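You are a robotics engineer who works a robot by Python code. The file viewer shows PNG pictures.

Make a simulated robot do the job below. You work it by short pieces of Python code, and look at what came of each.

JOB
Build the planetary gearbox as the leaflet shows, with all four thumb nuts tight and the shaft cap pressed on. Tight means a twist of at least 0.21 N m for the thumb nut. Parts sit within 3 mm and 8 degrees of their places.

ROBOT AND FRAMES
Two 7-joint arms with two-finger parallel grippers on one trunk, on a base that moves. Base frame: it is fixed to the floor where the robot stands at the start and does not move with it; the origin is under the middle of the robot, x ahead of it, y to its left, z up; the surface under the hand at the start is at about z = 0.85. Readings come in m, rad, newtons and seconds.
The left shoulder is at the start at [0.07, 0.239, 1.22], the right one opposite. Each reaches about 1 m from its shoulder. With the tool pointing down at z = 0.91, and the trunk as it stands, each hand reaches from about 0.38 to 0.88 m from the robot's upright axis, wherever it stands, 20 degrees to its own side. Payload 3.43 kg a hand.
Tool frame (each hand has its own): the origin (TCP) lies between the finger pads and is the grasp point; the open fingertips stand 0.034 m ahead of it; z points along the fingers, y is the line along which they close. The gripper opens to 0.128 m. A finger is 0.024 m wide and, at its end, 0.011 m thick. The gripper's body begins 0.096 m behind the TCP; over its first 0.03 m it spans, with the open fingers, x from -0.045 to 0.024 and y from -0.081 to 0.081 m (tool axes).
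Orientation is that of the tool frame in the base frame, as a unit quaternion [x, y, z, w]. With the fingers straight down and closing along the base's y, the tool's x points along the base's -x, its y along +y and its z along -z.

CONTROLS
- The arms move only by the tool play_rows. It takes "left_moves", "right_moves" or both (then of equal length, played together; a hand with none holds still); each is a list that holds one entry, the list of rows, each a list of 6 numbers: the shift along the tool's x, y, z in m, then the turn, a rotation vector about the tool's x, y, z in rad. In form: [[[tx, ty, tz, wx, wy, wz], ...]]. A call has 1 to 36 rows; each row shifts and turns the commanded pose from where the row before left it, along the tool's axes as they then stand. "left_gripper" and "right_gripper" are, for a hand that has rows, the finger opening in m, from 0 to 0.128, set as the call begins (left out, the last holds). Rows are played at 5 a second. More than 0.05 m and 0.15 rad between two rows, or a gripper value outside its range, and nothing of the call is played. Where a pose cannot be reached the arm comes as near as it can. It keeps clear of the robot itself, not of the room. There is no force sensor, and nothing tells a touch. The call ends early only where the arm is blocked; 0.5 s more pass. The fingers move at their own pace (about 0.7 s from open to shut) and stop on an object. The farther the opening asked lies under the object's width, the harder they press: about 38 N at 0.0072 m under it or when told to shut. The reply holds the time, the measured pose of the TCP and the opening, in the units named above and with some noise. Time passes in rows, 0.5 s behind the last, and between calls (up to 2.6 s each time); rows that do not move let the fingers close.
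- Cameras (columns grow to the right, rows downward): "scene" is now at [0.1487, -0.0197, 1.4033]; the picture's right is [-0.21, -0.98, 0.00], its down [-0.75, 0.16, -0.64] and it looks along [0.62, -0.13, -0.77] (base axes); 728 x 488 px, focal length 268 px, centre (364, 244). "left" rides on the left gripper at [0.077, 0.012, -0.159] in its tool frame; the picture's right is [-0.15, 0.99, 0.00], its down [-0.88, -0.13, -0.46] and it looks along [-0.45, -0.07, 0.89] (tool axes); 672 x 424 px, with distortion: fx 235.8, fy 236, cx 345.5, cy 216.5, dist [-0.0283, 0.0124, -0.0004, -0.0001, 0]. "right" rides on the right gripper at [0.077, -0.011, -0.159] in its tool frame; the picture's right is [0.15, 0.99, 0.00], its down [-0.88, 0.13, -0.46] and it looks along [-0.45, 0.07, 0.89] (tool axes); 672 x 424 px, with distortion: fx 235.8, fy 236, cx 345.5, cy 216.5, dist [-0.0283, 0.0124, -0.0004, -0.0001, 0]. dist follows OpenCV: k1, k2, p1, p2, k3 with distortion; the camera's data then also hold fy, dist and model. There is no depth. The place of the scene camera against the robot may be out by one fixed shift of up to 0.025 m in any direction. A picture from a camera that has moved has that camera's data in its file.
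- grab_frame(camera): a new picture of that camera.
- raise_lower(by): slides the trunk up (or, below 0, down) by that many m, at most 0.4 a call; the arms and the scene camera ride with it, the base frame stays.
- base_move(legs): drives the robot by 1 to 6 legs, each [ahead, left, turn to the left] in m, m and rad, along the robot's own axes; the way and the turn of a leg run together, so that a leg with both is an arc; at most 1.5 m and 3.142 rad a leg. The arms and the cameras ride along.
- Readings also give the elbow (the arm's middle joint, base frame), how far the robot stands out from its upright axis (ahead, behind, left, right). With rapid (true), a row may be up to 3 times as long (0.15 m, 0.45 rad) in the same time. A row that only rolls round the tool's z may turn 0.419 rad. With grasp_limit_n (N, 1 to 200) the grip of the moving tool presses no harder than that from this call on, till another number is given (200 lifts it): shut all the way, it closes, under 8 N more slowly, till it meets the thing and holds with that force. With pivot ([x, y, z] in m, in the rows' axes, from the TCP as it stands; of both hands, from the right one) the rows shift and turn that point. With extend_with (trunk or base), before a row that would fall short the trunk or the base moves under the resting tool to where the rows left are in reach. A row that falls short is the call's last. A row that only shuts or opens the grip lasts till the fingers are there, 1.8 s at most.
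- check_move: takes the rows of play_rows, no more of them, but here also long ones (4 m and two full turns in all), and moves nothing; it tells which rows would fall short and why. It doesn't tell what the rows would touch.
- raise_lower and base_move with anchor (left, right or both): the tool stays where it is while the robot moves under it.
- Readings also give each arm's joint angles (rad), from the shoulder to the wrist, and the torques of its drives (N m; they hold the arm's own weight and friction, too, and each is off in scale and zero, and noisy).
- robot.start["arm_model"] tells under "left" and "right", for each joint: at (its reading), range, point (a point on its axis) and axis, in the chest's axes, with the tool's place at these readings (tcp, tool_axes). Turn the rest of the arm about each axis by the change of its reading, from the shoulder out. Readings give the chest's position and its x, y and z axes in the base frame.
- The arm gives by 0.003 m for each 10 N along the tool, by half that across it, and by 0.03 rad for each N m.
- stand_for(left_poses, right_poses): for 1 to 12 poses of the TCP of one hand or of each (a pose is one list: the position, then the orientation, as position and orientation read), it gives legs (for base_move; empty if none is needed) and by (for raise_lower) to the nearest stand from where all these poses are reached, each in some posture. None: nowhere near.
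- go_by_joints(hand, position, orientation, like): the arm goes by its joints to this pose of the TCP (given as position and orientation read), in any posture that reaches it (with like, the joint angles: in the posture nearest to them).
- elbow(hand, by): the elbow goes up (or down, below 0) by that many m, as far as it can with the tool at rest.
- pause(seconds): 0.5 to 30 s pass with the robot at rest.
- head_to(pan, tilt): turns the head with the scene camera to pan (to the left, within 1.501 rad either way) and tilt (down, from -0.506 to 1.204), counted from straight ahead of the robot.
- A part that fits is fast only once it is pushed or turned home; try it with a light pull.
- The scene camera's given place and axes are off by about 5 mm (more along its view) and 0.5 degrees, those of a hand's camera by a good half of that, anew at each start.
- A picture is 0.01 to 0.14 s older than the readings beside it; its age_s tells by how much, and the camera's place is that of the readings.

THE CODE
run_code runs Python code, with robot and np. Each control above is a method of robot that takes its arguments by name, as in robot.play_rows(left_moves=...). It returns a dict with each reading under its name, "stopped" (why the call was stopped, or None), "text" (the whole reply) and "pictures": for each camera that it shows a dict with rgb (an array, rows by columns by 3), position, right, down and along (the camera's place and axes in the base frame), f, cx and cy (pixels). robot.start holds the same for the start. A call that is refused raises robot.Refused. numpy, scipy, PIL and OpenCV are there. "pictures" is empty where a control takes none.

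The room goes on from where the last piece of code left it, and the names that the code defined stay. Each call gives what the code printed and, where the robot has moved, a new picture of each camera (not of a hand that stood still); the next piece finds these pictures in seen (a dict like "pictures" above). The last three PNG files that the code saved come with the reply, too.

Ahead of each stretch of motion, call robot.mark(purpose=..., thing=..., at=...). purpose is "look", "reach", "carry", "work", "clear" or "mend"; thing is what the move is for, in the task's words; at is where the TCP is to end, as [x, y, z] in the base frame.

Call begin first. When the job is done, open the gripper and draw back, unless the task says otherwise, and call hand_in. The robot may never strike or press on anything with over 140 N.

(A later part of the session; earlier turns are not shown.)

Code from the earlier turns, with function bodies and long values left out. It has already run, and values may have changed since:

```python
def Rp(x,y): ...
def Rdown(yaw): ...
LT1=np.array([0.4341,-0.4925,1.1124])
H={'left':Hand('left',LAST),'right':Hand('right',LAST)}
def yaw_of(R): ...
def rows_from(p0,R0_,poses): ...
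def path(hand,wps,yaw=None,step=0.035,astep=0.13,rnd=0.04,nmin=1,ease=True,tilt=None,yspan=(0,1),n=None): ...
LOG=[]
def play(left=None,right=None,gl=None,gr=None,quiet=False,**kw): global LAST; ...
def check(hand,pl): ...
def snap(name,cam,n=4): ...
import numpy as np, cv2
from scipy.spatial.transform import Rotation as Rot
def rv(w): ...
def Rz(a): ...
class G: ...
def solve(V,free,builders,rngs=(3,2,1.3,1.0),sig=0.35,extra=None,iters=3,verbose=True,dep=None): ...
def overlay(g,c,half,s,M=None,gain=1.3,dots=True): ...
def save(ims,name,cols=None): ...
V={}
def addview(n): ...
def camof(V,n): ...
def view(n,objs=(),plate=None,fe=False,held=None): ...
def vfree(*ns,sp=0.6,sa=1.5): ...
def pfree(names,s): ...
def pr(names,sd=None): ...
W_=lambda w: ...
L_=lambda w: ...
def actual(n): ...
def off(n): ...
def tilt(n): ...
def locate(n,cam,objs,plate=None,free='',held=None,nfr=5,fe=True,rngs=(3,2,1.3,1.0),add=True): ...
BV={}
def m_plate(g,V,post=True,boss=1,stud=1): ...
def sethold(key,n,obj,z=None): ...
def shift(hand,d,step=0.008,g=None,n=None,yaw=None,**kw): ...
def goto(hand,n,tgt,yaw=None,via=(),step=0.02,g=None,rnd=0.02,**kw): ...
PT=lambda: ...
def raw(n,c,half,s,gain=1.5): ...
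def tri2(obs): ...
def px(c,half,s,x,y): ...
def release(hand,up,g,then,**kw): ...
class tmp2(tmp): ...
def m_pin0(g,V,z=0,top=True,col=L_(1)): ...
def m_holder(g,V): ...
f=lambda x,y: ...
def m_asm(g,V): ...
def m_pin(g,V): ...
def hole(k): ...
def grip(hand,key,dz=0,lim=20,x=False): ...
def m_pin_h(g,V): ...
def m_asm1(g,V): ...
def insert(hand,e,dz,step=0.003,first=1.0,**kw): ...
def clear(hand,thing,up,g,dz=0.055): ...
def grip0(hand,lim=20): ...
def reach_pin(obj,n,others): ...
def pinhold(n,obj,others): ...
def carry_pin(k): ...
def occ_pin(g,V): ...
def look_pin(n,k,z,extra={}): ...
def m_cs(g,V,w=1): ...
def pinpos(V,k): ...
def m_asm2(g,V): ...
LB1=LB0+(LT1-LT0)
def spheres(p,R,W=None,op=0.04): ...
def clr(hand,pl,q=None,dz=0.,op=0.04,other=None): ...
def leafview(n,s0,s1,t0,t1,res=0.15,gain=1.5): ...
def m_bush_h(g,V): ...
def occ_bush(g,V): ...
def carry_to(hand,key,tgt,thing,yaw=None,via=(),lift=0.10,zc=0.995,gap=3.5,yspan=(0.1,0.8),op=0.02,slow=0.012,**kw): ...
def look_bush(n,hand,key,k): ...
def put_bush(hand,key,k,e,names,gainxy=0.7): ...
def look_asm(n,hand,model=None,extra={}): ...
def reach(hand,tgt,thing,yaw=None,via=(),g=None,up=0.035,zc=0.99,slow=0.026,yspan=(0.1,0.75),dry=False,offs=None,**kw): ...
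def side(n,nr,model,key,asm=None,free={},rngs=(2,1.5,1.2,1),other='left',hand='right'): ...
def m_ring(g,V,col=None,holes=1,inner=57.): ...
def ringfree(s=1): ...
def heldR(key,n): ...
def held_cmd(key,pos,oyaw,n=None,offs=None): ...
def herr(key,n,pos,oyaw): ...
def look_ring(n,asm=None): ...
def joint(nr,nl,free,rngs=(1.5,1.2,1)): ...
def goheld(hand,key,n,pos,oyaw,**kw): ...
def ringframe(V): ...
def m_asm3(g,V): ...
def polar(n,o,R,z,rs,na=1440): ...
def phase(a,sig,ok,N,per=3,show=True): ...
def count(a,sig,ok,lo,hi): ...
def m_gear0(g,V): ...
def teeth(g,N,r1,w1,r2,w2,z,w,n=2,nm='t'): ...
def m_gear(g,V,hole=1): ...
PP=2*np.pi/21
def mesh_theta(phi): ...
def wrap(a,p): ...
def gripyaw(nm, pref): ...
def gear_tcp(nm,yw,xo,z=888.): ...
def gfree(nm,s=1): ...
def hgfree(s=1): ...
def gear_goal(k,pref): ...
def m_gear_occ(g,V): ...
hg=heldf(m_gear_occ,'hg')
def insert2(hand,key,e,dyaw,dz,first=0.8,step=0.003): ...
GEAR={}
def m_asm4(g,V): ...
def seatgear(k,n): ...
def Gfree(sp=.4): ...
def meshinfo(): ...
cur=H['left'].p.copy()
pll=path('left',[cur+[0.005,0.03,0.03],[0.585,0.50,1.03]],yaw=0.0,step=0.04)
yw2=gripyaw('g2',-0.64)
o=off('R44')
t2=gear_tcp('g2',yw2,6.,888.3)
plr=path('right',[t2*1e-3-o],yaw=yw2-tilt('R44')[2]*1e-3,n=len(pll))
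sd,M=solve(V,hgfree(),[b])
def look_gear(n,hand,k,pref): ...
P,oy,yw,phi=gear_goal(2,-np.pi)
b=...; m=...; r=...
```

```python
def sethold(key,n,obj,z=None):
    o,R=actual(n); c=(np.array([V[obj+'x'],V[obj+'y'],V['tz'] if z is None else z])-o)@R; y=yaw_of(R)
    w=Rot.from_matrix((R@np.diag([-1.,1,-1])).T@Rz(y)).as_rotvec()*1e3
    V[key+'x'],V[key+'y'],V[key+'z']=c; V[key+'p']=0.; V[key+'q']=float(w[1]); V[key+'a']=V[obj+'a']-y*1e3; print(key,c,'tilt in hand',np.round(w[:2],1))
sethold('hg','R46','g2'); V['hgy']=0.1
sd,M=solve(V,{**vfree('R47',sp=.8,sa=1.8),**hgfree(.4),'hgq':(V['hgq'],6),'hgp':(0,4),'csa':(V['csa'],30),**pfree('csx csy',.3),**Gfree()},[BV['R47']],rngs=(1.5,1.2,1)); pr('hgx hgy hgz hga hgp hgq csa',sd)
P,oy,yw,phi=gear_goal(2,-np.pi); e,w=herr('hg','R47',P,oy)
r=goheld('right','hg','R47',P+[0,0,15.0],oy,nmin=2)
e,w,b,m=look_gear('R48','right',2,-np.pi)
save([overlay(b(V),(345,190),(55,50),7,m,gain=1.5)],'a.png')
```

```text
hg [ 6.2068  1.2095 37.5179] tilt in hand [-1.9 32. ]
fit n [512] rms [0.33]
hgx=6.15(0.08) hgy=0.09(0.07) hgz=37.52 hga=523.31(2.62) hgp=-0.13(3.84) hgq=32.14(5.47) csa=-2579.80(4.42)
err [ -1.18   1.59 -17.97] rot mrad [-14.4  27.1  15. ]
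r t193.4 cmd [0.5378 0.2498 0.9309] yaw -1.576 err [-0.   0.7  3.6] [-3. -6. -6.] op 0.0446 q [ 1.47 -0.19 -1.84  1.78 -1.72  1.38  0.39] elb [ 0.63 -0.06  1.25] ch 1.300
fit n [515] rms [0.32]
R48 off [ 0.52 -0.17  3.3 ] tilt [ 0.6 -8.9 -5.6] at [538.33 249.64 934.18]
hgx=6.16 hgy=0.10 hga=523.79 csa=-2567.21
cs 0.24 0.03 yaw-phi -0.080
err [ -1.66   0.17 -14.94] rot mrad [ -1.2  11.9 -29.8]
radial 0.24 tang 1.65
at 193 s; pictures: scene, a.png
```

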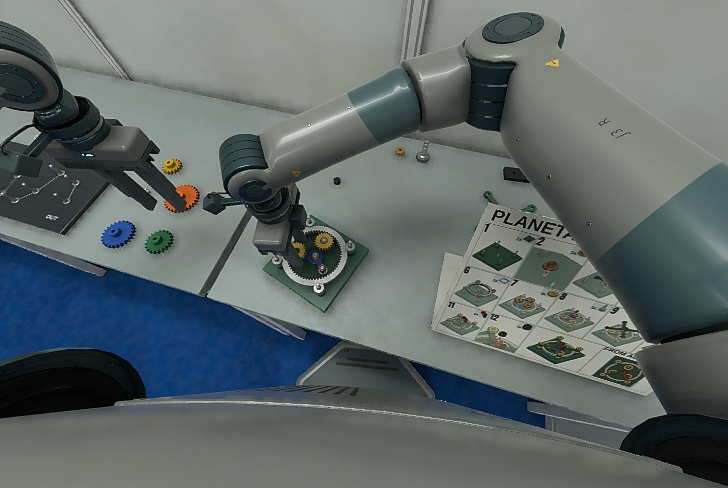

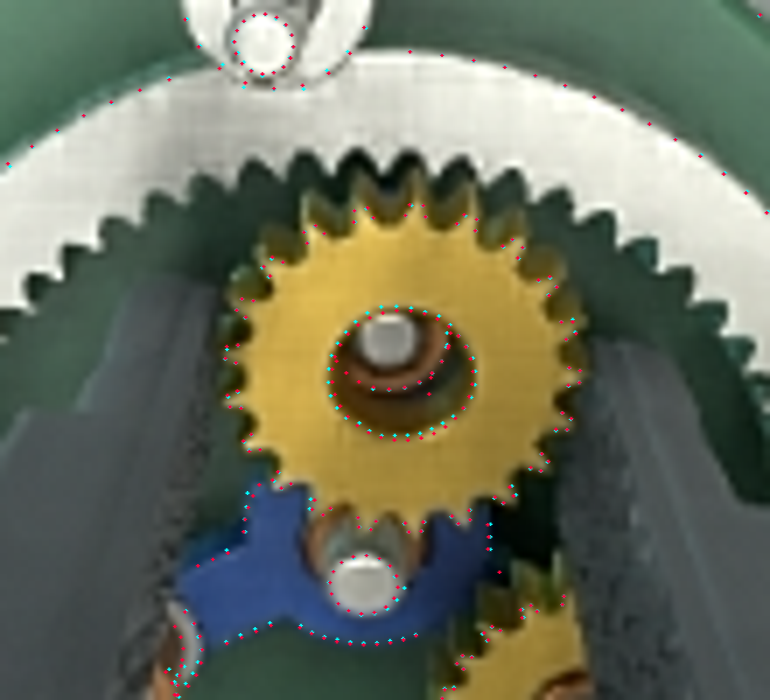

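```python
def m_asm4(g,V):
    m_plate(g,V); m_cs(g,V,w=1 if len(GEAR)<2 else 0)
    for k in range(3):
        g.frame(pinpos(V,k),None,'pin%d:'%k); has=k in GEAR
        g.cyl(0,0,V['pR'],-3,0,top=0 if has else L_(1),bot=0,sil=0,n=28,nm='c')
        g.cyl(0,0,V['pr'],0,V['pL']-.8,top=0,bot=0,sil=0); g.cyl(0,0,V['buR'],0,V['buH'],top=0 if has else W_(.7),bot=0 if has else W_(.4),sil=0 if has else W_(.4),nm='bu')
        g.circ(0,0,V['pL'],V['pt2'],16,L_(.7),nm='top')
        if has:
            g.frame(pinpos(V,k)+[V['G%dx'%k],V['G%dy'%k],V['G%dz'%k]],Rz(V['G%da'%k]*1e-3),'G%d:'%k); m_gear(g,V,hole=0); g.cyl(0,0,22.3,0,V['gT_']-.7,top=0,bot=0,sil=0)
    g.frame(*ringframe(V),'rs:'); m_ring(g,V,holes=0)
V['pt2']=4.0
bs=[view('L40',['n1'],m_asm4),view('R43',['n1'],lambda g,V:m_asm4(g,V))]
sd,M=solve(V,{'pt2':(4,.5),'pL':(14.8,1),'csa':(V['csa'],30),**pfree('csx csy',.3),**Gfree()},bs[:1],rngs=(1.5,1.2,1)); pr('pt2 pL csa csx csy',sd)
BV['R48']=view('R48',['n1'],m_asm4,False,hg)
bb,mm,sd=side('L41','R48',m_gear_occ,'hg',m_asm4)
def asmfree(): return {'csa':(V['csa'],30),**pfree('csx csy',.3),**Gfree()}
sd,M=joint('R48','L41',{**hgfree(.4),**asmfree()}); pr('hgx hgy hga csa csx csy',sd)
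P,oy,yw,phi=gear_goal(2,-np.pi); e,w=herr('hg','R48',P,oy)
save([overlay(BV['R48'](V),(345,190),(55,50),6,M[0],gain=1.5),overlay(bb(V),(125,160),(60,50),6,M[1],gain=1.5)],'a.png')
```

```text
fit n [615] rms [0.36]
pt2=3.64(0.07) pL=15.51(0.40) csa=-2565.43(1.45) csx=539.75(0.05) csy=215.58(0.05)
fit n [462] rms [0.39]
fit n [537, 464] rms [0.33, 0.36]
hgx=6.10(0.06) hgy=0.09(0.06) hga=524.11(2.17) csa=-2566.41(2.60) csx=539.20(0.09) csy=216.07(0.10)
err [ -1.71   0.44 -15.07] rot mrad [ -1.3  11.6 -34.1]
at 193 s; pictures: a.png
```

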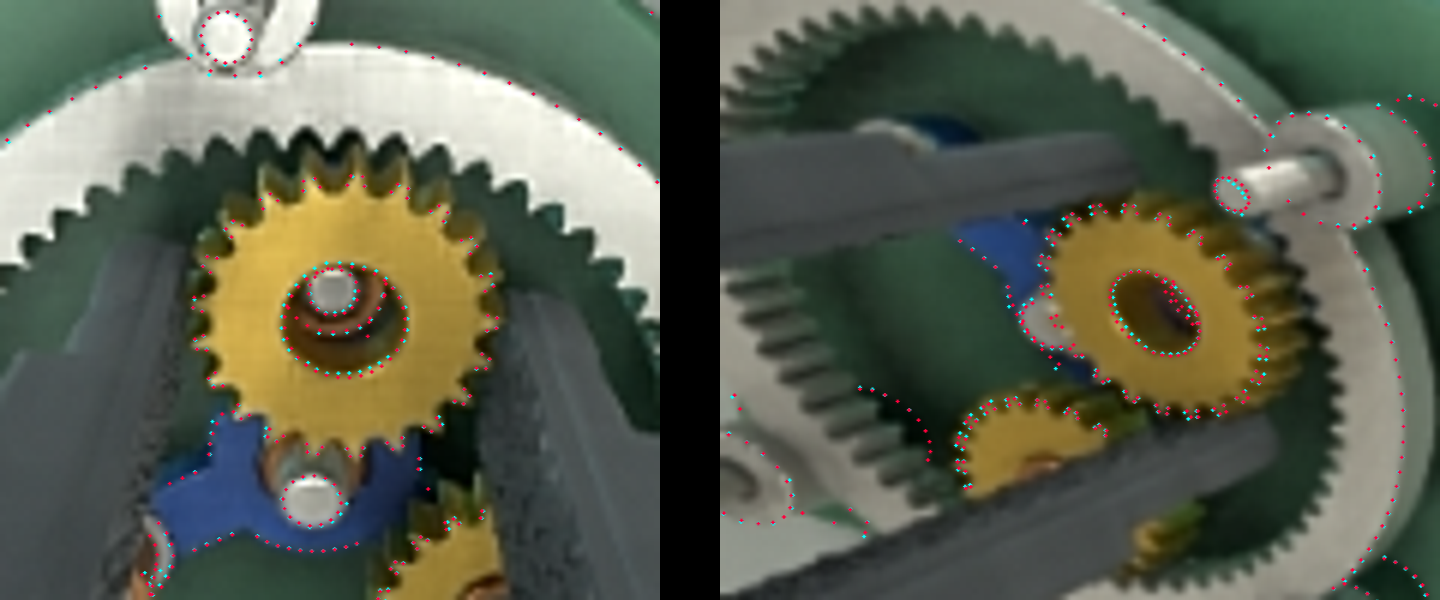

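```python
robot.mark(purpose='work',thing='planet gear into mesh',at=[0.537,0.249,0.919])
r=insert2('right','hg',[-1.3,0.3],-0.030,1.5,first=0.7)
e,w,b,m=look_gear('R49','right',2,-np.pi)
if np.hypot(*e[:2])<0.9 and abs(w[2])<25:
    r=insert2('right','hg',e*0.4,w[2]*0.5e-3,7.0)
    e,w,b,m=look_gear('R50','right',2,-np.pi); print(r['right_joint torques'],LOG[-2][8])
    if e[2]>-7.6:
        r=shift('right',[0,0,e[2]-1.2],step=0.003); e,w,b,m=look_gear('R51','right',2,-np.pi); print(r['right_joint torques'])
save([overlay(b(V),(345,190),(55,50),7,m,gain=1.5)],'a.png')
```

```text
r t194.0 cmd [0.5363 0.2501 0.9294] yaw -1.606 err [ 1.5 -1.   1.6] [ 0. -2. -2.] op 0.0446 q [ 1.46 -0.19 -1.84  1.78 -1.73  1.38  0.42] elb [ 0.62 -0.06  1.25] ch 1.300
fit n [533] rms [0.32]
R49 off [ 0.81 -0.72  1.76] tilt [-0.1 -3.8 -0.7] at [537.15 249.4  931.14]
hgx=6.15 hgy=0.09 hga=523.41 csa=-2578.73
cs 0.56 -0.34 yaw-phi -0.024
err [  0.34   0.11 -11.89] rot mrad [-0.8  7.7 32.1]
radial 0.10 tang -0.34
at 194 s; pictures: scene, a.png
```

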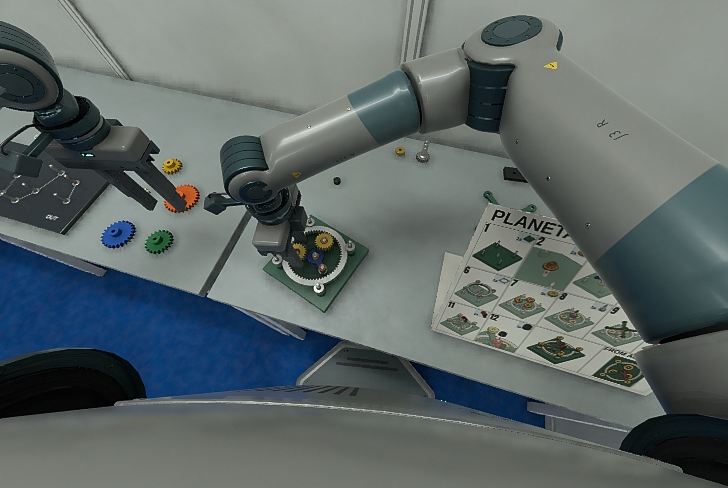

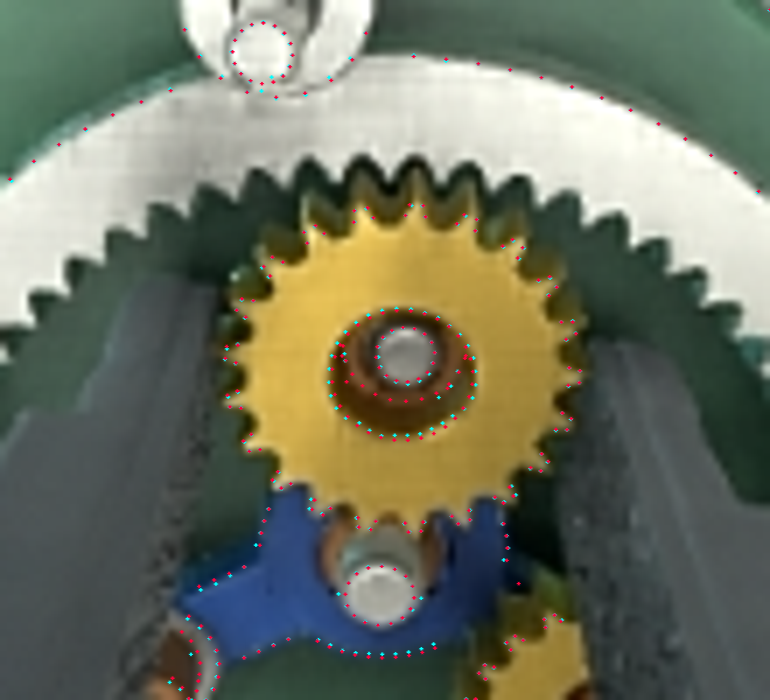

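```python
r=insert2('right','hg',[0,0],0.008,5.5,first=1.5)
e,w,b,m=look_gear('R50','right',2,-np.pi); print(r['right_joint torques'],LOG[-2][8])
if e[2]>-7.8:
    r=shift('right',[0,0,e[2]-1.2],step=0.003); e,w,b,m=look_gear('R51','right',2,-np.pi); print(r['right_joint torques'])
save([overlay(b(V),(345,190),(55,50),7,m,gain=1.5)],'a.png')
```

```text
r t195.1 cmd [0.5364 0.2501 0.9239] yaw -1.598 err [ 0.1 -0.6  3.6] [-3. -2. -1.] op 0.0446 q [ 1.46 -0.19 -1.85  1.78 -1.73  1.38  0.41] elb [ 0.62 -0.06  1.24] ch 1.300
fit n [530] rms [0.32]
R50 off [ 0.43 -0.03  3.11] tilt [-2.  -4.1 -0.9] at [536.82 250.09 926.99]
hgx=6.14 hgy=0.10 hga=522.92 csa=-2571.80
cs 0.44 0.04 yaw-phi -0.051
err [ 0.32 -0.13 -7.73] rot mrad [1.1 7.8 6.7]
radial -0.14 tang -0.31
[20.94, -1.1, 12.46, 2.1, 0.36, -0.09, -0.45] [22.64, -1.2, 12.44, 0.48, 0.08, 0.11, -0.42]
r t196.1 cmd [0.5364 0.2501 0.915 ] yaw -1.598 err [-0.4  0.2  5.4] [ 2. -1. -1.] op 0.0446 q [ 1.44 -0.19 -1.86  1.77 -1.74  1.37  0.41] elb [ 0.62 -0.06  1.24] ch 1.300
fit n [549] rms [0.36]
R51 off [ 0.42 -0.41  4.34] tilt [ 0.3 -3.1 -0.5] at [536.81 249.72 919.29]
hgx=6.08 hgy=0.14 hga=523.05 csa=-2570.15
cs 0.04 0.53 yaw-phi -0.084
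err [-0.14  0.71 -0.04] rot mrad [ -1.    6.8 -15.1]
radial 0.72 tang 0.11
[20.17, -0.9, 10.74, 1.48, 0.21, -0.09, -0.37]
at 196 s; pictures: scene, right, a.png
```

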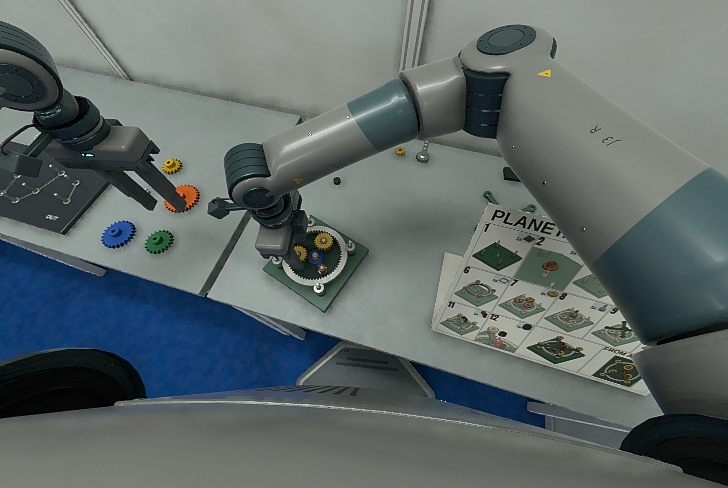

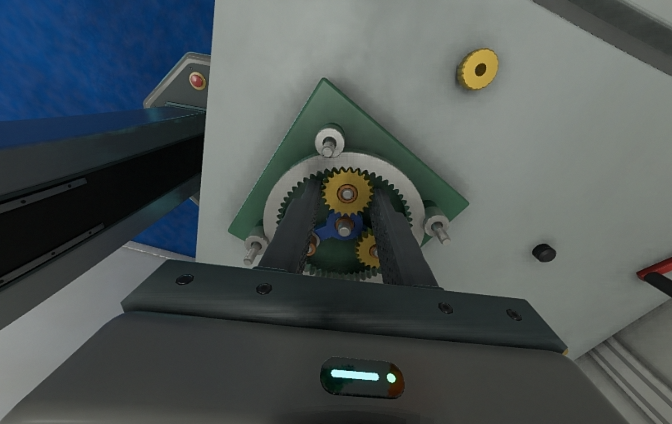

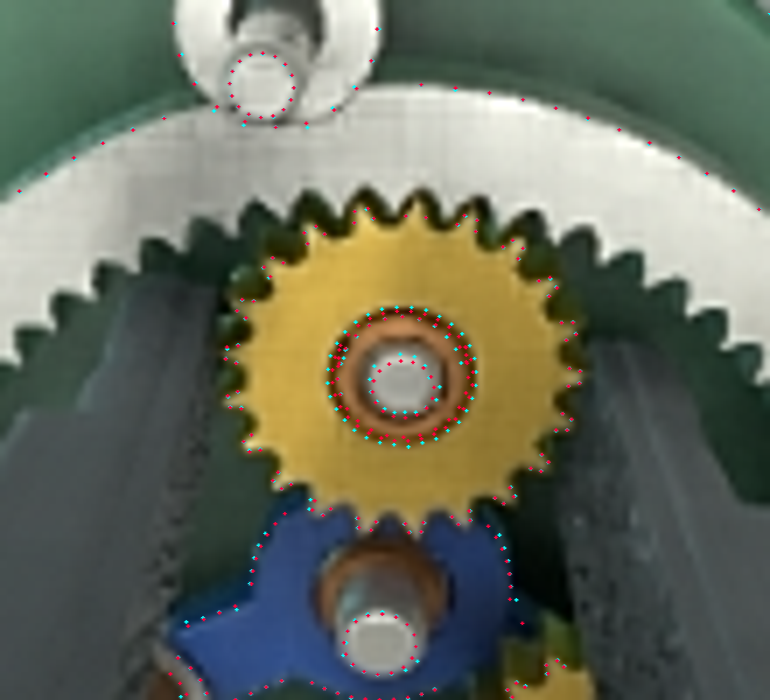

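```python
seatgear(2,'R51')
r=clear('right','planet gear',1.5,0.0495)
b,m=look_asm('R52','right',m_asm4,Gfree()); meshinfo()
print('corner check',camof(V,'R30').proj(LB1*1e3),(384,129),camof(V,'R31').proj(LB1*1e3),(389,139), camof(V,'R0').proj(LT1*1e3),Rp(50,296))
def lean(yw,th): return rv(np.cross([0,0,1.],Rdown(yw)[:,0])*th)   # wrist leans to the camera side
def g3path(yw,th,xo=-6.,hov=0.0):
    T=lean(yw,th); R=T@Rdown(yw); tip=np.array([V['g3x'],V['g3y'],853.8])-xo*Rdown(yw)[:,0]; t=(tip-R@[0,0,34.])*1e-3; ax=-R[:,2]
    cur=H['right'].p.copy(); away=Rdown(yw)[:,0]
    pl=path('right',[cur+[0.01,-0.01,0.035],[0.68,0.0,1.03],[0.70,-0.32,1.03],t+ax*0.12+np.array([0.07,-0.045,0]),t+ax*0.055+np.array([0.012,-0.01,0]),t+ax*0.03],yaw=yw,tilt=T,step=0.045,rnd=0.07,yspan=(0.03,0.85),astep=0.145)
    return pl,t,ax,T
for yw in (-2.6,-3.0,-3.4,-3.8,-4.3):
    for th in (0.,0.15):
        pl,t,ax,T=g3path(yw,th); pl+=[(t,pl[-1][1],yw)]; print(yw,th,end=' '); clr('right',pl,op=0.06)
```

```text
r t198.4 cmd [0.5364 0.2501 0.97  ] yaw -1.598 err [ 0.4 -0.9  0.3] [-6. -2. -4.] op 0.0496 q [ 1.52 -0.18 -1.78  1.82 -1.66  1.43  0.42] elb [ 0.63 -0.06  1.27] ch 1.300
fit n [540] rms [0.24]
R52 off [ 0.73 -0.83  0.6 ] tilt [-3.8 -4.7 -2.2] at [537.12 249.3  970.56]
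csa=-2566.96(2.66) csx=538.98(0.10) csy=216.37(0.11) G1x=0.24(0.16) G1y=-0.34(0.24) G1a=-227.98(7.92) G2x=0.38(0.15) G2y=-1.01(0.13) G2a=-1077.71(3.02)
planet 1 phi -26.8 r 39.09 mesh err mm -0.19
planet 2 phi 92.2 r 38.51 mesh err mm 0.14
corner check [[381.7504 131.8103]] (384, 129) [[387.8513 142.8456]] (389, 139) [[12.6631 98.4465]] (16.166666666666668, 98.16666666666667)
-2.6 0.0 right rows 32 {'leaf': (0.006, 'wrist', 31), 'wall': (0.127, 'body', 17), 'rwall': (0.062, 'arm2', 30), 'other': (0.048, 'cam', 0)} q [ 1.51  1.68 -2.03  1.88 -1.74  1.08 -0.35] margin [1.31 0.24 0.54 0.53 1.13 0.56 2.54]
-2.6 0.15 right rows 31 {'leaf': (0.005, 'body', 29), 'wall': (0.116, 'cam', 17), 'rwall': (0.069, 'arm2', 28), 'other': (0.048, 'cam', 0)} q [ 1.5   1.6  -2.02  1.87 -1.78  1.22 -0.26] margin [1.29 0.24 0.54 0.58 1.08 0.48 2.61]
-3.0 0.0 right rows 32 {'leaf': (0.001, 'body', 30), 'wall': (0.11, 'cam', 17), 'rwall': (0.063, 'arm2', 30), 'other': (0.048, 'cam', 0)} q [ 1.51  1.68 -2.02  1.87 -1.73  1.08  0.04] margin [1.31 0.24 0.54 0.53 1.13 0.56 2.58]
-3.0 0.15 right rows 32 {'leaf': (0.025, 'body', 30), 'wall': (0.092, 'cam', 18), 'rwall': (0.07, 'arm2', 29), 'other': (0.048, 'cam', 0)} q [ 1.49  1.59 -2.    1.81 -1.69  1.22  0.06] margin [1.31 0.24 0.57 0.58 1.17 0.48 2.6 ]
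-3.4 0.0 right rows 32 {'leaf': (0.011, 'wrist', 31), 'wall': (0.094, 'cam', 17), 'rwall': (0.063, 'arm2', 30), 'other': (0.048, 'cam', 0)} q [ 1.5   1.68 -2.02  1.87 -1.73  1.08  0.43] margin [1.31 0.24 0.55 0.53 1.14 0.56 2.5 ]
-3.4 0.15 right rows 32 {'leaf': (0.04, 'wrist', 31), 'wall': (0.076, 'cam', 18), 'rwall': (0.07, 'arm2', 30), 'other': (0.048, 'cam', 0)} q [ 1.47  1.59 -1.98  1.76 -1.61  1.21  0.38] margin [1.32 0.24 0.59 0.58 1.22 0.48 2.54]
-3.8 0.0 right rows 32 {'leaf': (0.012, 'wrist', 31), 'wall': (0.085, 'cam', 17), 'rwall': (0.062, 'arm2', 29), 'other': (0.048, 'cam', 0)} q [ 1.5   1.68 -2.01  1.86 -1.72  1.08  0.82] margin [1.32 0.24 0.55 0.53 1.14 0.56 2.18]
-3.8 0.15 right rows 32 {'leaf': (0.048, 'wrist', 31), 'wall': (0.069, 'cam', 17), 'rwall': (0.067, 'arm3', 26), 'other': (0.048, 'cam', 0)} q [ 1.46  1.61 -1.97  1.73 -1.54  1.18  0.7 ] margin [1.34 0.24 0.6  0.57 1.22 0.5  2.3 ]
-4.3 0.0 right rows 32 {'leaf': (0.013, 'wrist', 31), 'wall': (0.083, 'cam', 17), 'rwall': (0.062, 'arm2', 28), 'other': (0.048, 'cam', 0)} q [ 1.49  1.69 -2.01  1.86 -1.72  1.08  1.32] margin [1.32 0.24 0.55 0.53 1.14 0.56 1.68]
-4.3 0.15 right rows 33 {'leaf': (0.053, 'wrist', 32), 'wall': (0.072, 'cam', 17), 'rwall': (0.053, 'cam', 26), 'other': (0.048, 'cam', 0)} q [ 1.45  1.65 -1.97  1.72 -1.49  1.12  1.13] margin [1.35 0.24 0.6  0.55 1.22 0.54 1.85]
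at 198 s; pictures: scene, right
```

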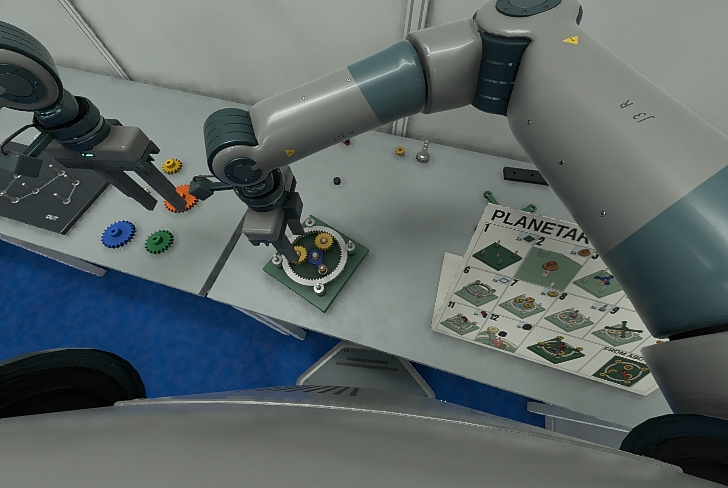

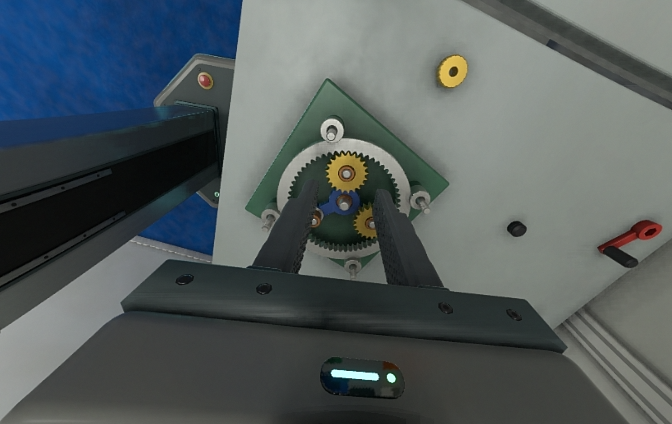

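```python
yw3=gripyaw('g3',-3.6); pl,t3,ax3,T3=g3path(yw3,0.15); clr('right',pl,op=0.06); check('right',pl)
print(max(np.linalg.norm(np.diff([s[0] for s in pl],axis=0),axis=1)),max(np.linalg.norm(x[3:]) for x in rows_from(H['right'].p,H['right'].R,[(s[0],s[1]) for s in pl])))
robot.mark(purpose='reach',thing='planet gear',at=list(t3))
r=play(right=pl,gr=0.06)
b,m,sd=locate('R53','right',['g3'],None,gfree('g3',1),fe=True); sethold('hg','R53','g3'); pr('g3x g3y g3a hga')
save([overlay(b(V),(345,190),(45,40),7,m)],'a.png')
```

```text
right rows 31 {'leaf': (0.055, 'wrist', 30), 'wall': (0.072, 'cam', 17), 'rwall': (0.069, 'arm2', 30), 'other': (0.048, 'cam', 0)} q [ 1.5   1.62 -1.93  1.76 -1.57  1.28  0.54] margin [1.33 0.24 0.64 0.57 1.22 0.49 2.46]
every row is in reach
0.04271328866211171 0.09856794863318823
r t205.6 cmd [ 0.4714 -0.5633  0.9171] yaw -3.603 err [-1.5 -1.5  1.6] [ 2. -4. -5.] op 0.0603 q [ 1.39  1.63 -1.8   1.78 -1.56  1.29  0.54] elb [ 0.19 -0.58  1.29] ch 1.297
fit n [192] rms [0.17]
R53 off [-1.3  -2.4   1.46] tilt [ 1.4 -4.4 -3.7] at [ 470.09 -565.71  918.54]
hg [-5.9064 -3.0378 70.3027] tilt in hand [  3.3 146.7]
g3x=457.15 g3y=-555.57 g3a=-83.82 hga=-2761.06
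at 206 s; pictures: scene, right, a.png
```

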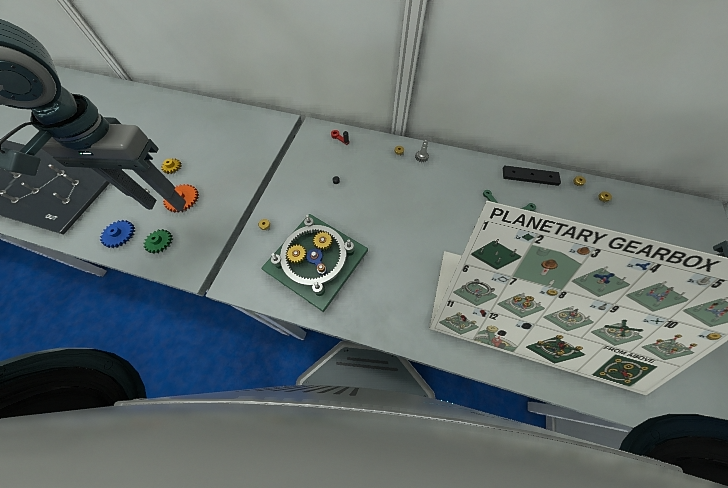

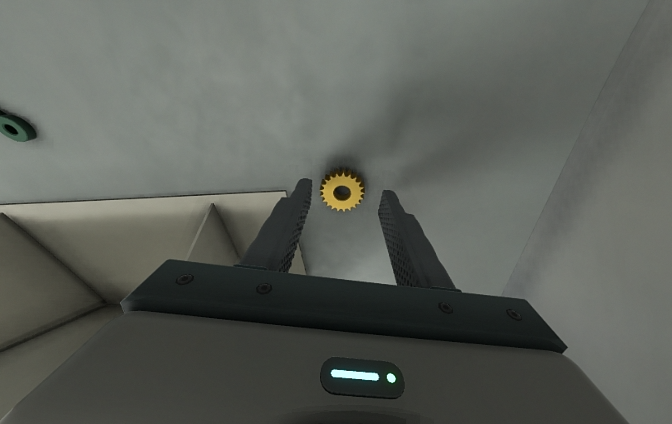

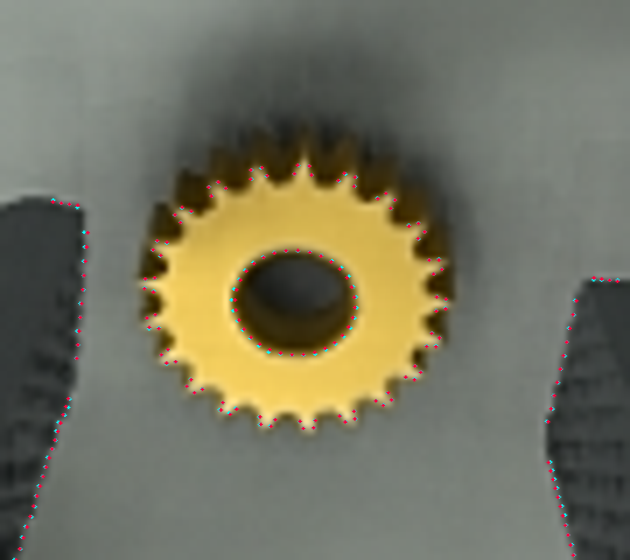

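```python
R=actual('R53')[1]; d=R@(np.array([V['hgx'],V['hgy']*0.8,V['hgz']])-[-5.0,0,38.2]); print(d)
dy=wrap(V['hga']*1e-3-np.pi/2,PP/2); print(dy)
r=shift('right',d,step=0.01)
b,m,sd=locate('R54','right',['g3'],None,gfree('g3',.5),fe=True); sethold('hg','R54','g3'); pr('g3x g3y g3a hga')
if abs(V['hgy'])<2.5 and 37<V['hgz']<39.6:
    r=grip0('right'); V['hgy']=0.
    snap('R55','right',5); addview('R55'); b=view('R55',[],None,False,hg); sd,M=solve(V,{**hgfree(),'hgz':(V['hgz'],.5)},[b]); m=M[0]; pr('hgx hgy hgz hga hgq',sd)
save([overlay(b(V),(345,200),(45,40),7,m)],'a.png')
```

```text
[ -3.8594   4.769  -31.6176]
0.006537962394564986
r t207.2 cmd [ 0.4675 -0.5585  0.8855] yaw -3.603 err [-0.5 -1.1  1.9] [ 2. -4. -5.] op 0.0603 q [ 1.34  1.61 -1.84  1.77 -1.58  1.2   0.56] elb [ 0.2  -0.58  1.28] ch 1.297
fit n [192] rms [0.22]
R54 off [-0.65 -1.2   1.53] tilt [ 2.1 -3.5 -3.5] at [ 466.88 -559.75  886.99]
hg [-5.0785  0.8613 38.2887] tilt in hand [  3.5 147.9]
g3x=457.02 g3y=-555.62 g3a=-83.77 hga=-2761.29
r t208.4 cmd [ 0.4675 -0.5585  0.8855] yaw -3.603 err [-0.5 -0.7  2. ] [ 1. -2. -5.] op 0.0446 q [ 1.34  1.61 -1.84  1.77 -1.58  1.2   0.56] elb [ 0.2  -0.58  1.28] ch 1.297
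fit n [116] rms [0.22]
hgx=-4.90(0.22) hgy=0.05(0.07) hgz=38.17(0.46) hga=-2760.86(2.71) hgq=147.86
at 208 s; pictures: scene, right, a.png
```

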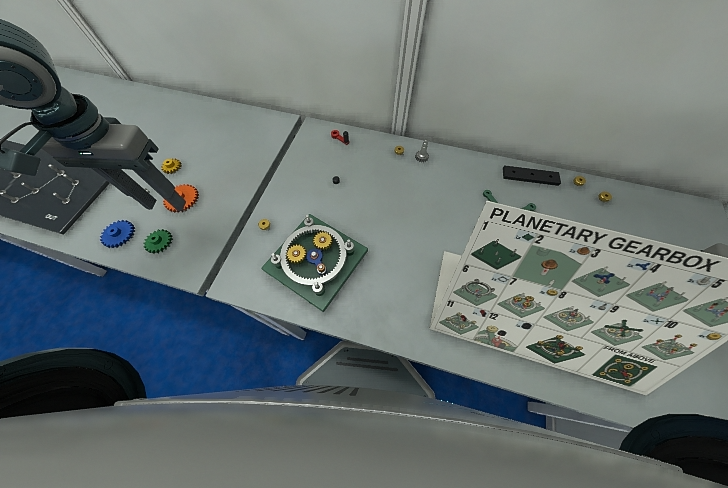

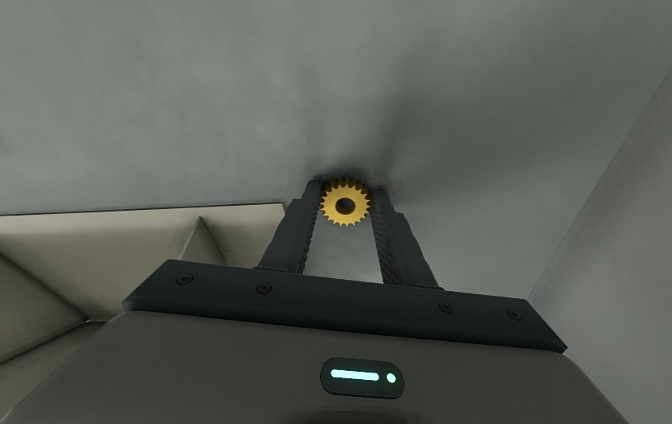

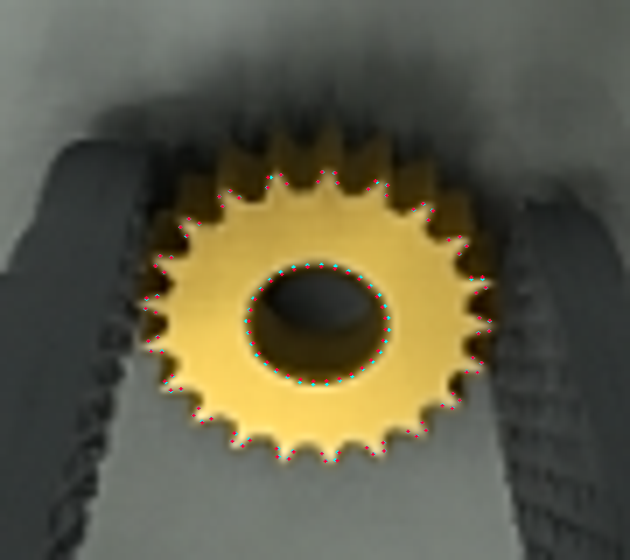

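```python
P,oy,yw,phi=gear_goal(0,0.); p,yw,T=held_cmd('hg',P+[0,0,17],oy,offs=np.array([0.3,-0.3,2.5])); print(P,yw,phi,p)
cur=H['right'].p.copy()
pl=path('right',[cur+ax3*0.055+[0.008,-0.008,0],cur+ax3*0.12+[0.07,-0.045,0],[0.70,-0.32,1.03],[0.67,0.0,1.02],[p[0],p[1],1.0],p+[0,0,0.012]],yaw=yw,tilt=T,step=0.045,rnd=0.06,yspan=(0.2,0.85))
with tmp2('right',pl[-1]): pl+=path('right',[p],n=2,ease=False)
clr('right',pl,op=0.046)
robot.mark(purpose='carry',thing='planet gear',at=list(p))
r=play(right=pl)
e,w,b,m=look_gear('R56','right',0,0.)
bb,mm,sd=side('L42','R56',m_gear_occ,'hg',m_asm4)
sd,M=joint('R56','L42',{**hgfree(.4),'hgz':(V['hgz'],.5),'hgq':(V['hgq'],5),**asmfree()}); pr('hgx hgy hgz hgq hga csa csx csy',sd)
P,oy,yw,phi=gear_goal(0,0.); e,w=herr('hg','R56',P,oy); meshinfo()
save([overlay(BV['R56'](V),(345,185),(60,55),6,M[0],gain=1.5),overlay(bb(V),(100,155),(60,55),6,M[1],gain=1.5)],'a.png')
```

```text
[506.2426 195.1694 881.5629] -2.5264661227415233 -2.5721543678173853 [0.5145 0.2015 0.9331]
right rows 34 {'leaf': (0.045, 'wrist', 0), 'wall': (0.059, 'cam', 13), 'rwall': (0.067, 'arm2', 2), 'other': (0.119, 'cam', 29)} q [ 1.38 -0.09 -1.76  1.84 -1.66  1.5   1.28] margin [1.42 0.31 0.75 0.59 1.2  0.42 1.7 ]
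r t216.4 cmd [0.5145 0.2015 0.9331] yaw -2.526 err [-0.3 -0.   2.1] [ 4.  3. -1.] op 0.0446 q [ 1.38 -0.08 -1.76  1.87 -1.66  1.5   1.3 ] elb [ 0.62 -0.11  1.21] ch 1.300
fit n [601] rms [0.27]
R56 off [ 0.84 -0.45  1.89] tilt [ 3.1 -0.9 -2.4] at [515.3  201.1  934.99]
hgx=-4.87 hgy=0.04 hga=-2761.25 csa=-2567.34
cs -0.05 0.74 yaw-phi 0.061
err [ -0.59   0.22 -16.37] rot mrad [-3.1  0.9 12.2]
radial 0.38 tang -0.50
fit n [563] rms [0.43]
fit n [601, 564] rms [0.27, 0.41]
hgx=-4.93(0.12) hgy=0.05(0.08) hgz=38.32(0.24) hgq=146.45(4.50) hga=-2760.97(3.01) csa=-2567.23(1.85) csx=539.00(0.08) csy=216.66(0.08)
err [ -0.52   0.37 -16.21] rot mrad [-2.5 -0.5 14.5]
planet 1 phi -26.6 r 38.62 mesh err mm -0.00
planet 2 phi 92.8 r 38.85 mesh err mm 0.53
at 216 s; pictures: scene, right, a.png
```

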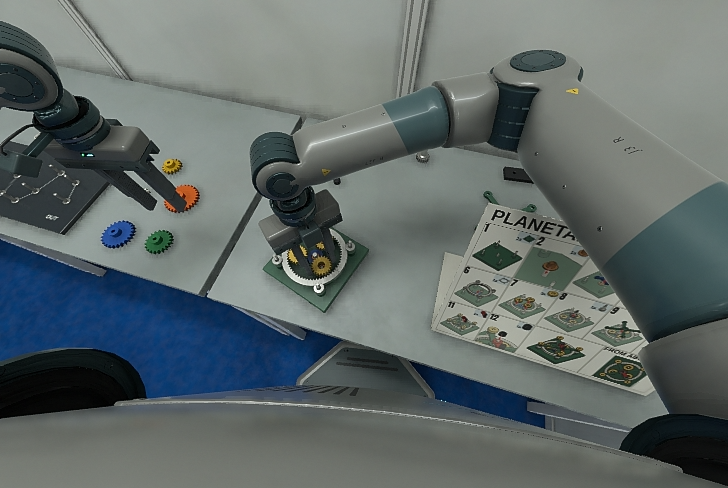

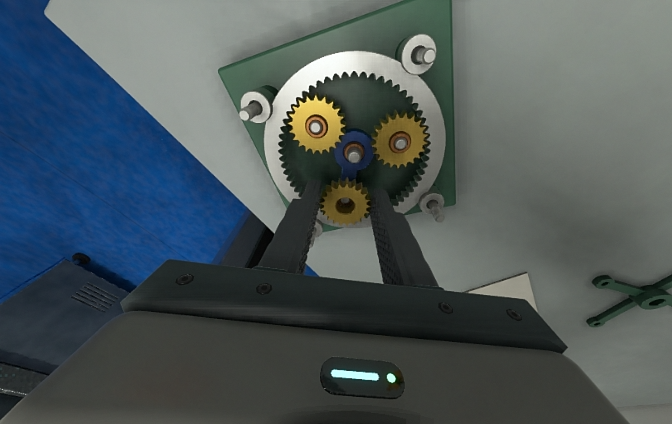

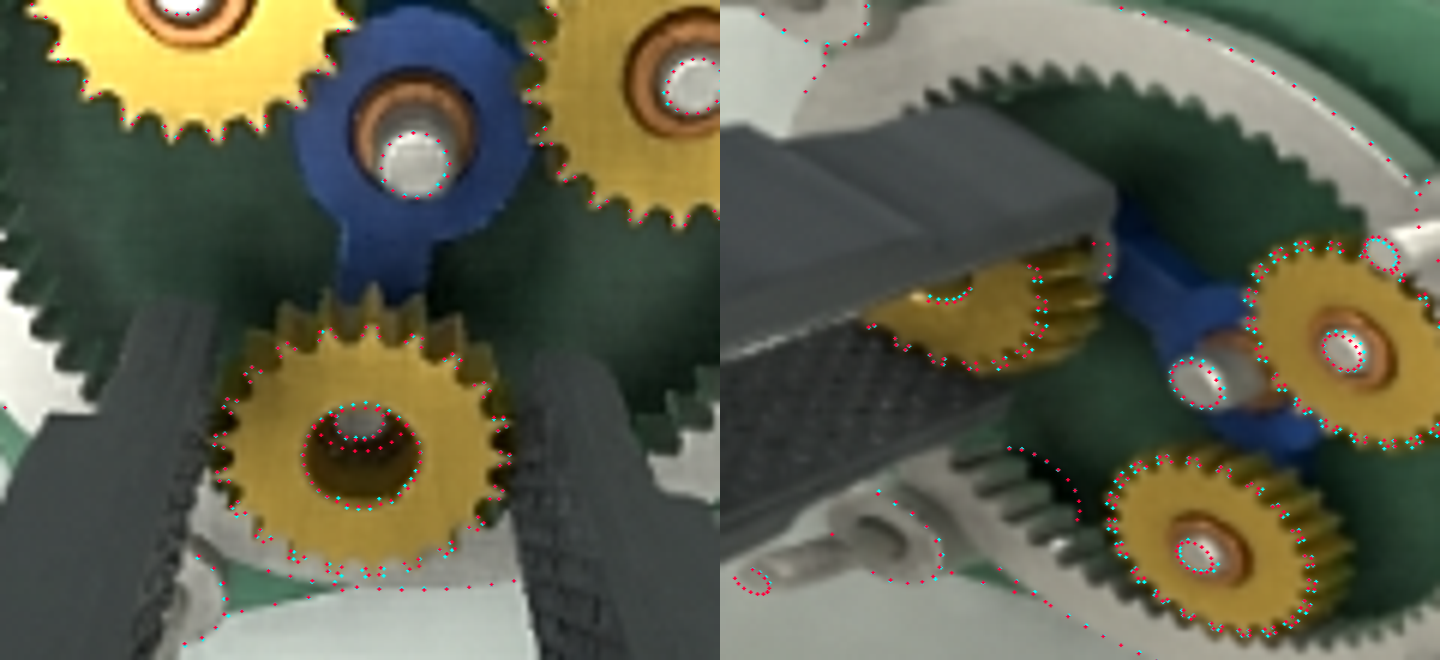

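```python
robot.mark(purpose='work',thing='planet gear into mesh',at=[0.515,0.2015,0.919])
r=insert2('right','hg',e*0.5,w[2]*0.5e-3,9.5)
e,w,b,m=look_gear('R57','right',0,0.); print(r['right_joint torques'],LOG[-2][8])
if e[2]>-8.2:
    r=shift('right',[0,0,e[2]-1.2],step=0.003); e,w,b,m=look_gear('R58','right',0,0.); print(r['right_joint torques'])
save([overlay(b(V),(345,195),(55,50),7,m,gain=1.6)],'a.png')
```

```text
r t217.6 cmd [0.5142 0.2018 0.9236] yaw -2.519 err [ 0.6 -1.1  3.4] [ 1.  4. -1.] op 0.0446 q [ 1.37 -0.08 -1.77  1.86 -1.68  1.49  1.29] elb [ 0.62 -0.11  1.21] ch 1.300
fit n [604] rms [0.28]
R57 off [ 1.33 -0.46  3.04] tilt [ 0.9  0.6 -0.4] at [515.51 201.31 926.64]
hgx=-4.90 hgy=0.05 hga=-2761.19 csa=-2566.20
cs 0.01 0.79 yaw-phi 0.058
err [-0.65  0.19 -7.89] rot mrad [-0.9 -2.4  1.3]
radial 0.44 tang -0.51
[22.95, -1.38, 11.91, 1.1, 0.29, 0.12, -0.34] [22.53, -0.98, 13.28, 2.21, 0.24, 0.21, -0.33]
r t218.6 cmd [0.5142 0.2018 0.9145] yaw -2.519 err [ 0.3 -0.1  4.9] [ 2.  2. -1.] op 0.0446 q [ 1.36 -0.09 -1.78  1.85 -1.69  1.48  1.28] elb [ 0.62 -0.1   1.2 ] ch 1.300
fit n [618] rms [0.3]
R58 off [0.58 0.09 5.26] tilt [ 1.   0.6 -0.6] at [514.77 201.85 919.76]
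hgx=-4.93 hgy=0.09 hga=-2760.80 csa=-2568.15
cs -0.02 0.83 yaw-phi 0.067
err [ 0.03 -0.2  -1.03] rot mrad [-1.  -2.3  7.2]
radial 0.08 tang 0.19
[20.72, -1.19, 11.02, 0.9, 0.0, -0.07, -0.47]
at 219 s; pictures: scene, right, a.png
```

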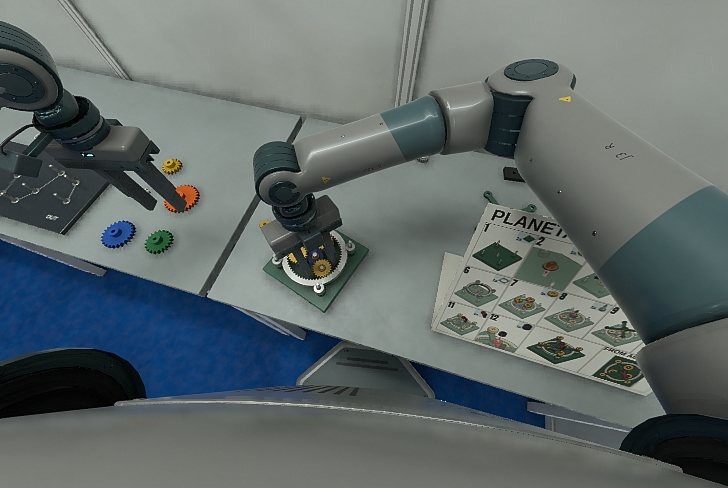

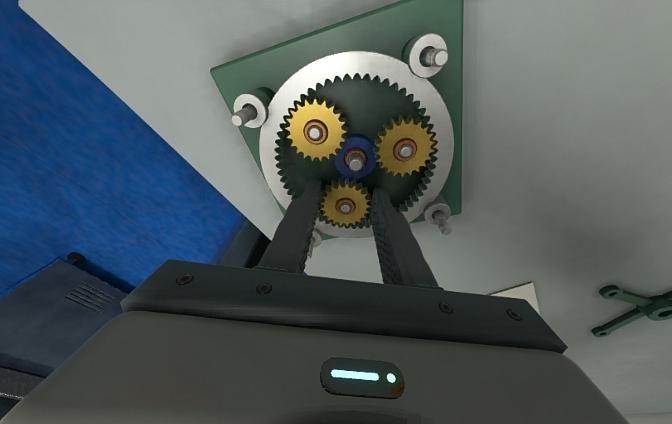

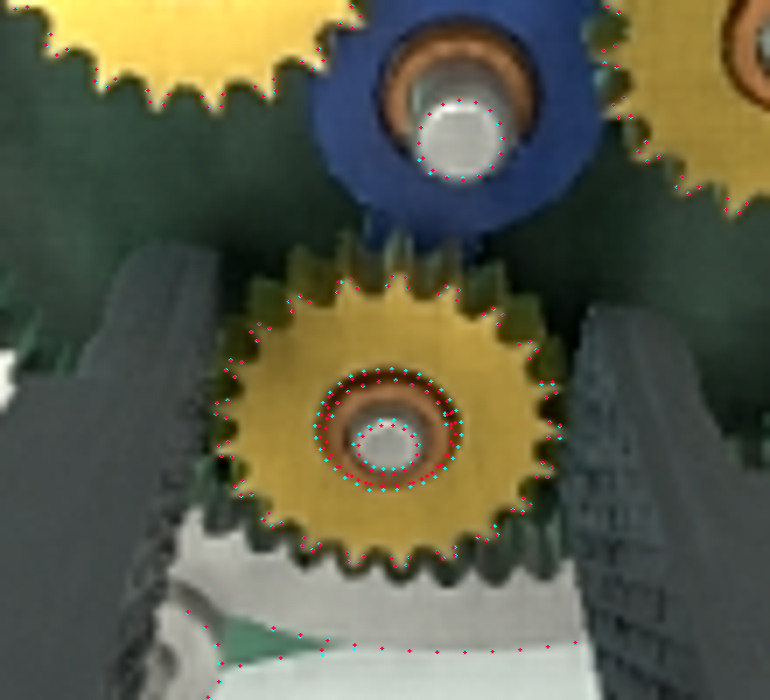

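```python
seatgear(0,'R58')
r=clear('right','planet gear',2.5,0.0495)
b,m=look_asm('R59','right',m_asm4,Gfree())
b2_,m2=look_asm('L43','left',m_asm4,Gfree())
sd,M=joint('R59','L43',{**asmfree(),**{'G%dz'%k:(0,2) for k in range(3)}}); pr('csa csx csy G0z G1z G2z',sd); meshinfo()
save([overlay(b(V),(350,150),(75,65),5,M[0],gain=1.3),raw('L43',(120,155),(75,65),5,1.4)],'a.png')
save([raw('R45',(488,232),(45,40),8,1.6),raw('R44',(462,207),(45,40),8,1.6),raw('L22',(172,218),(45,40),8,1.6),raw('L14',(128,237),(45,40),8,1.6)],'b.png',2)
```

```text
r t220.4 cmd [0.5142 0.2018 0.9695] yaw -2.519 err [ 0.3 -0.1  1.5] [ 1.  4. -1.] op 0.0498 q [ 1.43 -0.08 -1.7   1.89 -1.6   1.54  1.31] elb [ 0.63 -0.11  1.24] ch 1.300
fit n [606] rms [0.21]
R59 off [ 0.78 -0.46  1.58] tilt [ 1.9  0.9 -0.2] at [514.97 201.3  971.08]
csa=-2568.56(2.23) csx=539.02(0.09) csy=216.57(0.09) G1x=-0.12(0.11) G1y=-0.09(0.13) G1a=-227.13(2.64) G2x=-0.17(0.13) G2y=-0.83(0.11) G2a=-1078.32(2.55) G0x=-0.34(0.13) G0y=-0.04(0.14) G0a=-5281.89(3.19)
fit n [664] rms [0.36]
L43 off [-0.1   0.49  0.1 ] tilt [ 3.5  4.5 -5.3] at [ 584.9   500.49 1030.1 ]
csa=-2568.43(3.45) csx=539.16(0.12) csy=216.35(0.15) G1x=-0.12(0.17) G1y=-0.47(0.22) G1a=-228.33(4.61) G2x=0.22(0.19) G2y=-1.52(0.18) G2a=-1076.90(4.38) G0x=0.07(0.17) G0y=-0.51(0.20) G0a=-5279.80(4.08)
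fit n [607, 672] rms [0.22, 0.36]
csa=-2568.96(1.90) csx=539.10(0.07) csy=216.72(0.08) G0z=1.18(0.20) G1z=0.96(0.21) G2z=1.51(0.17)
planet 1 phi -26.1 r 38.52 mesh err mm 0.31
planet 2 phi 92.2 r 39.00 mesh err mm 0.17
planet 0 phi -148.1 r 38.29 mesh err mm -0.34
at 220 s; pictures: scene, right, a.png, b.png
```

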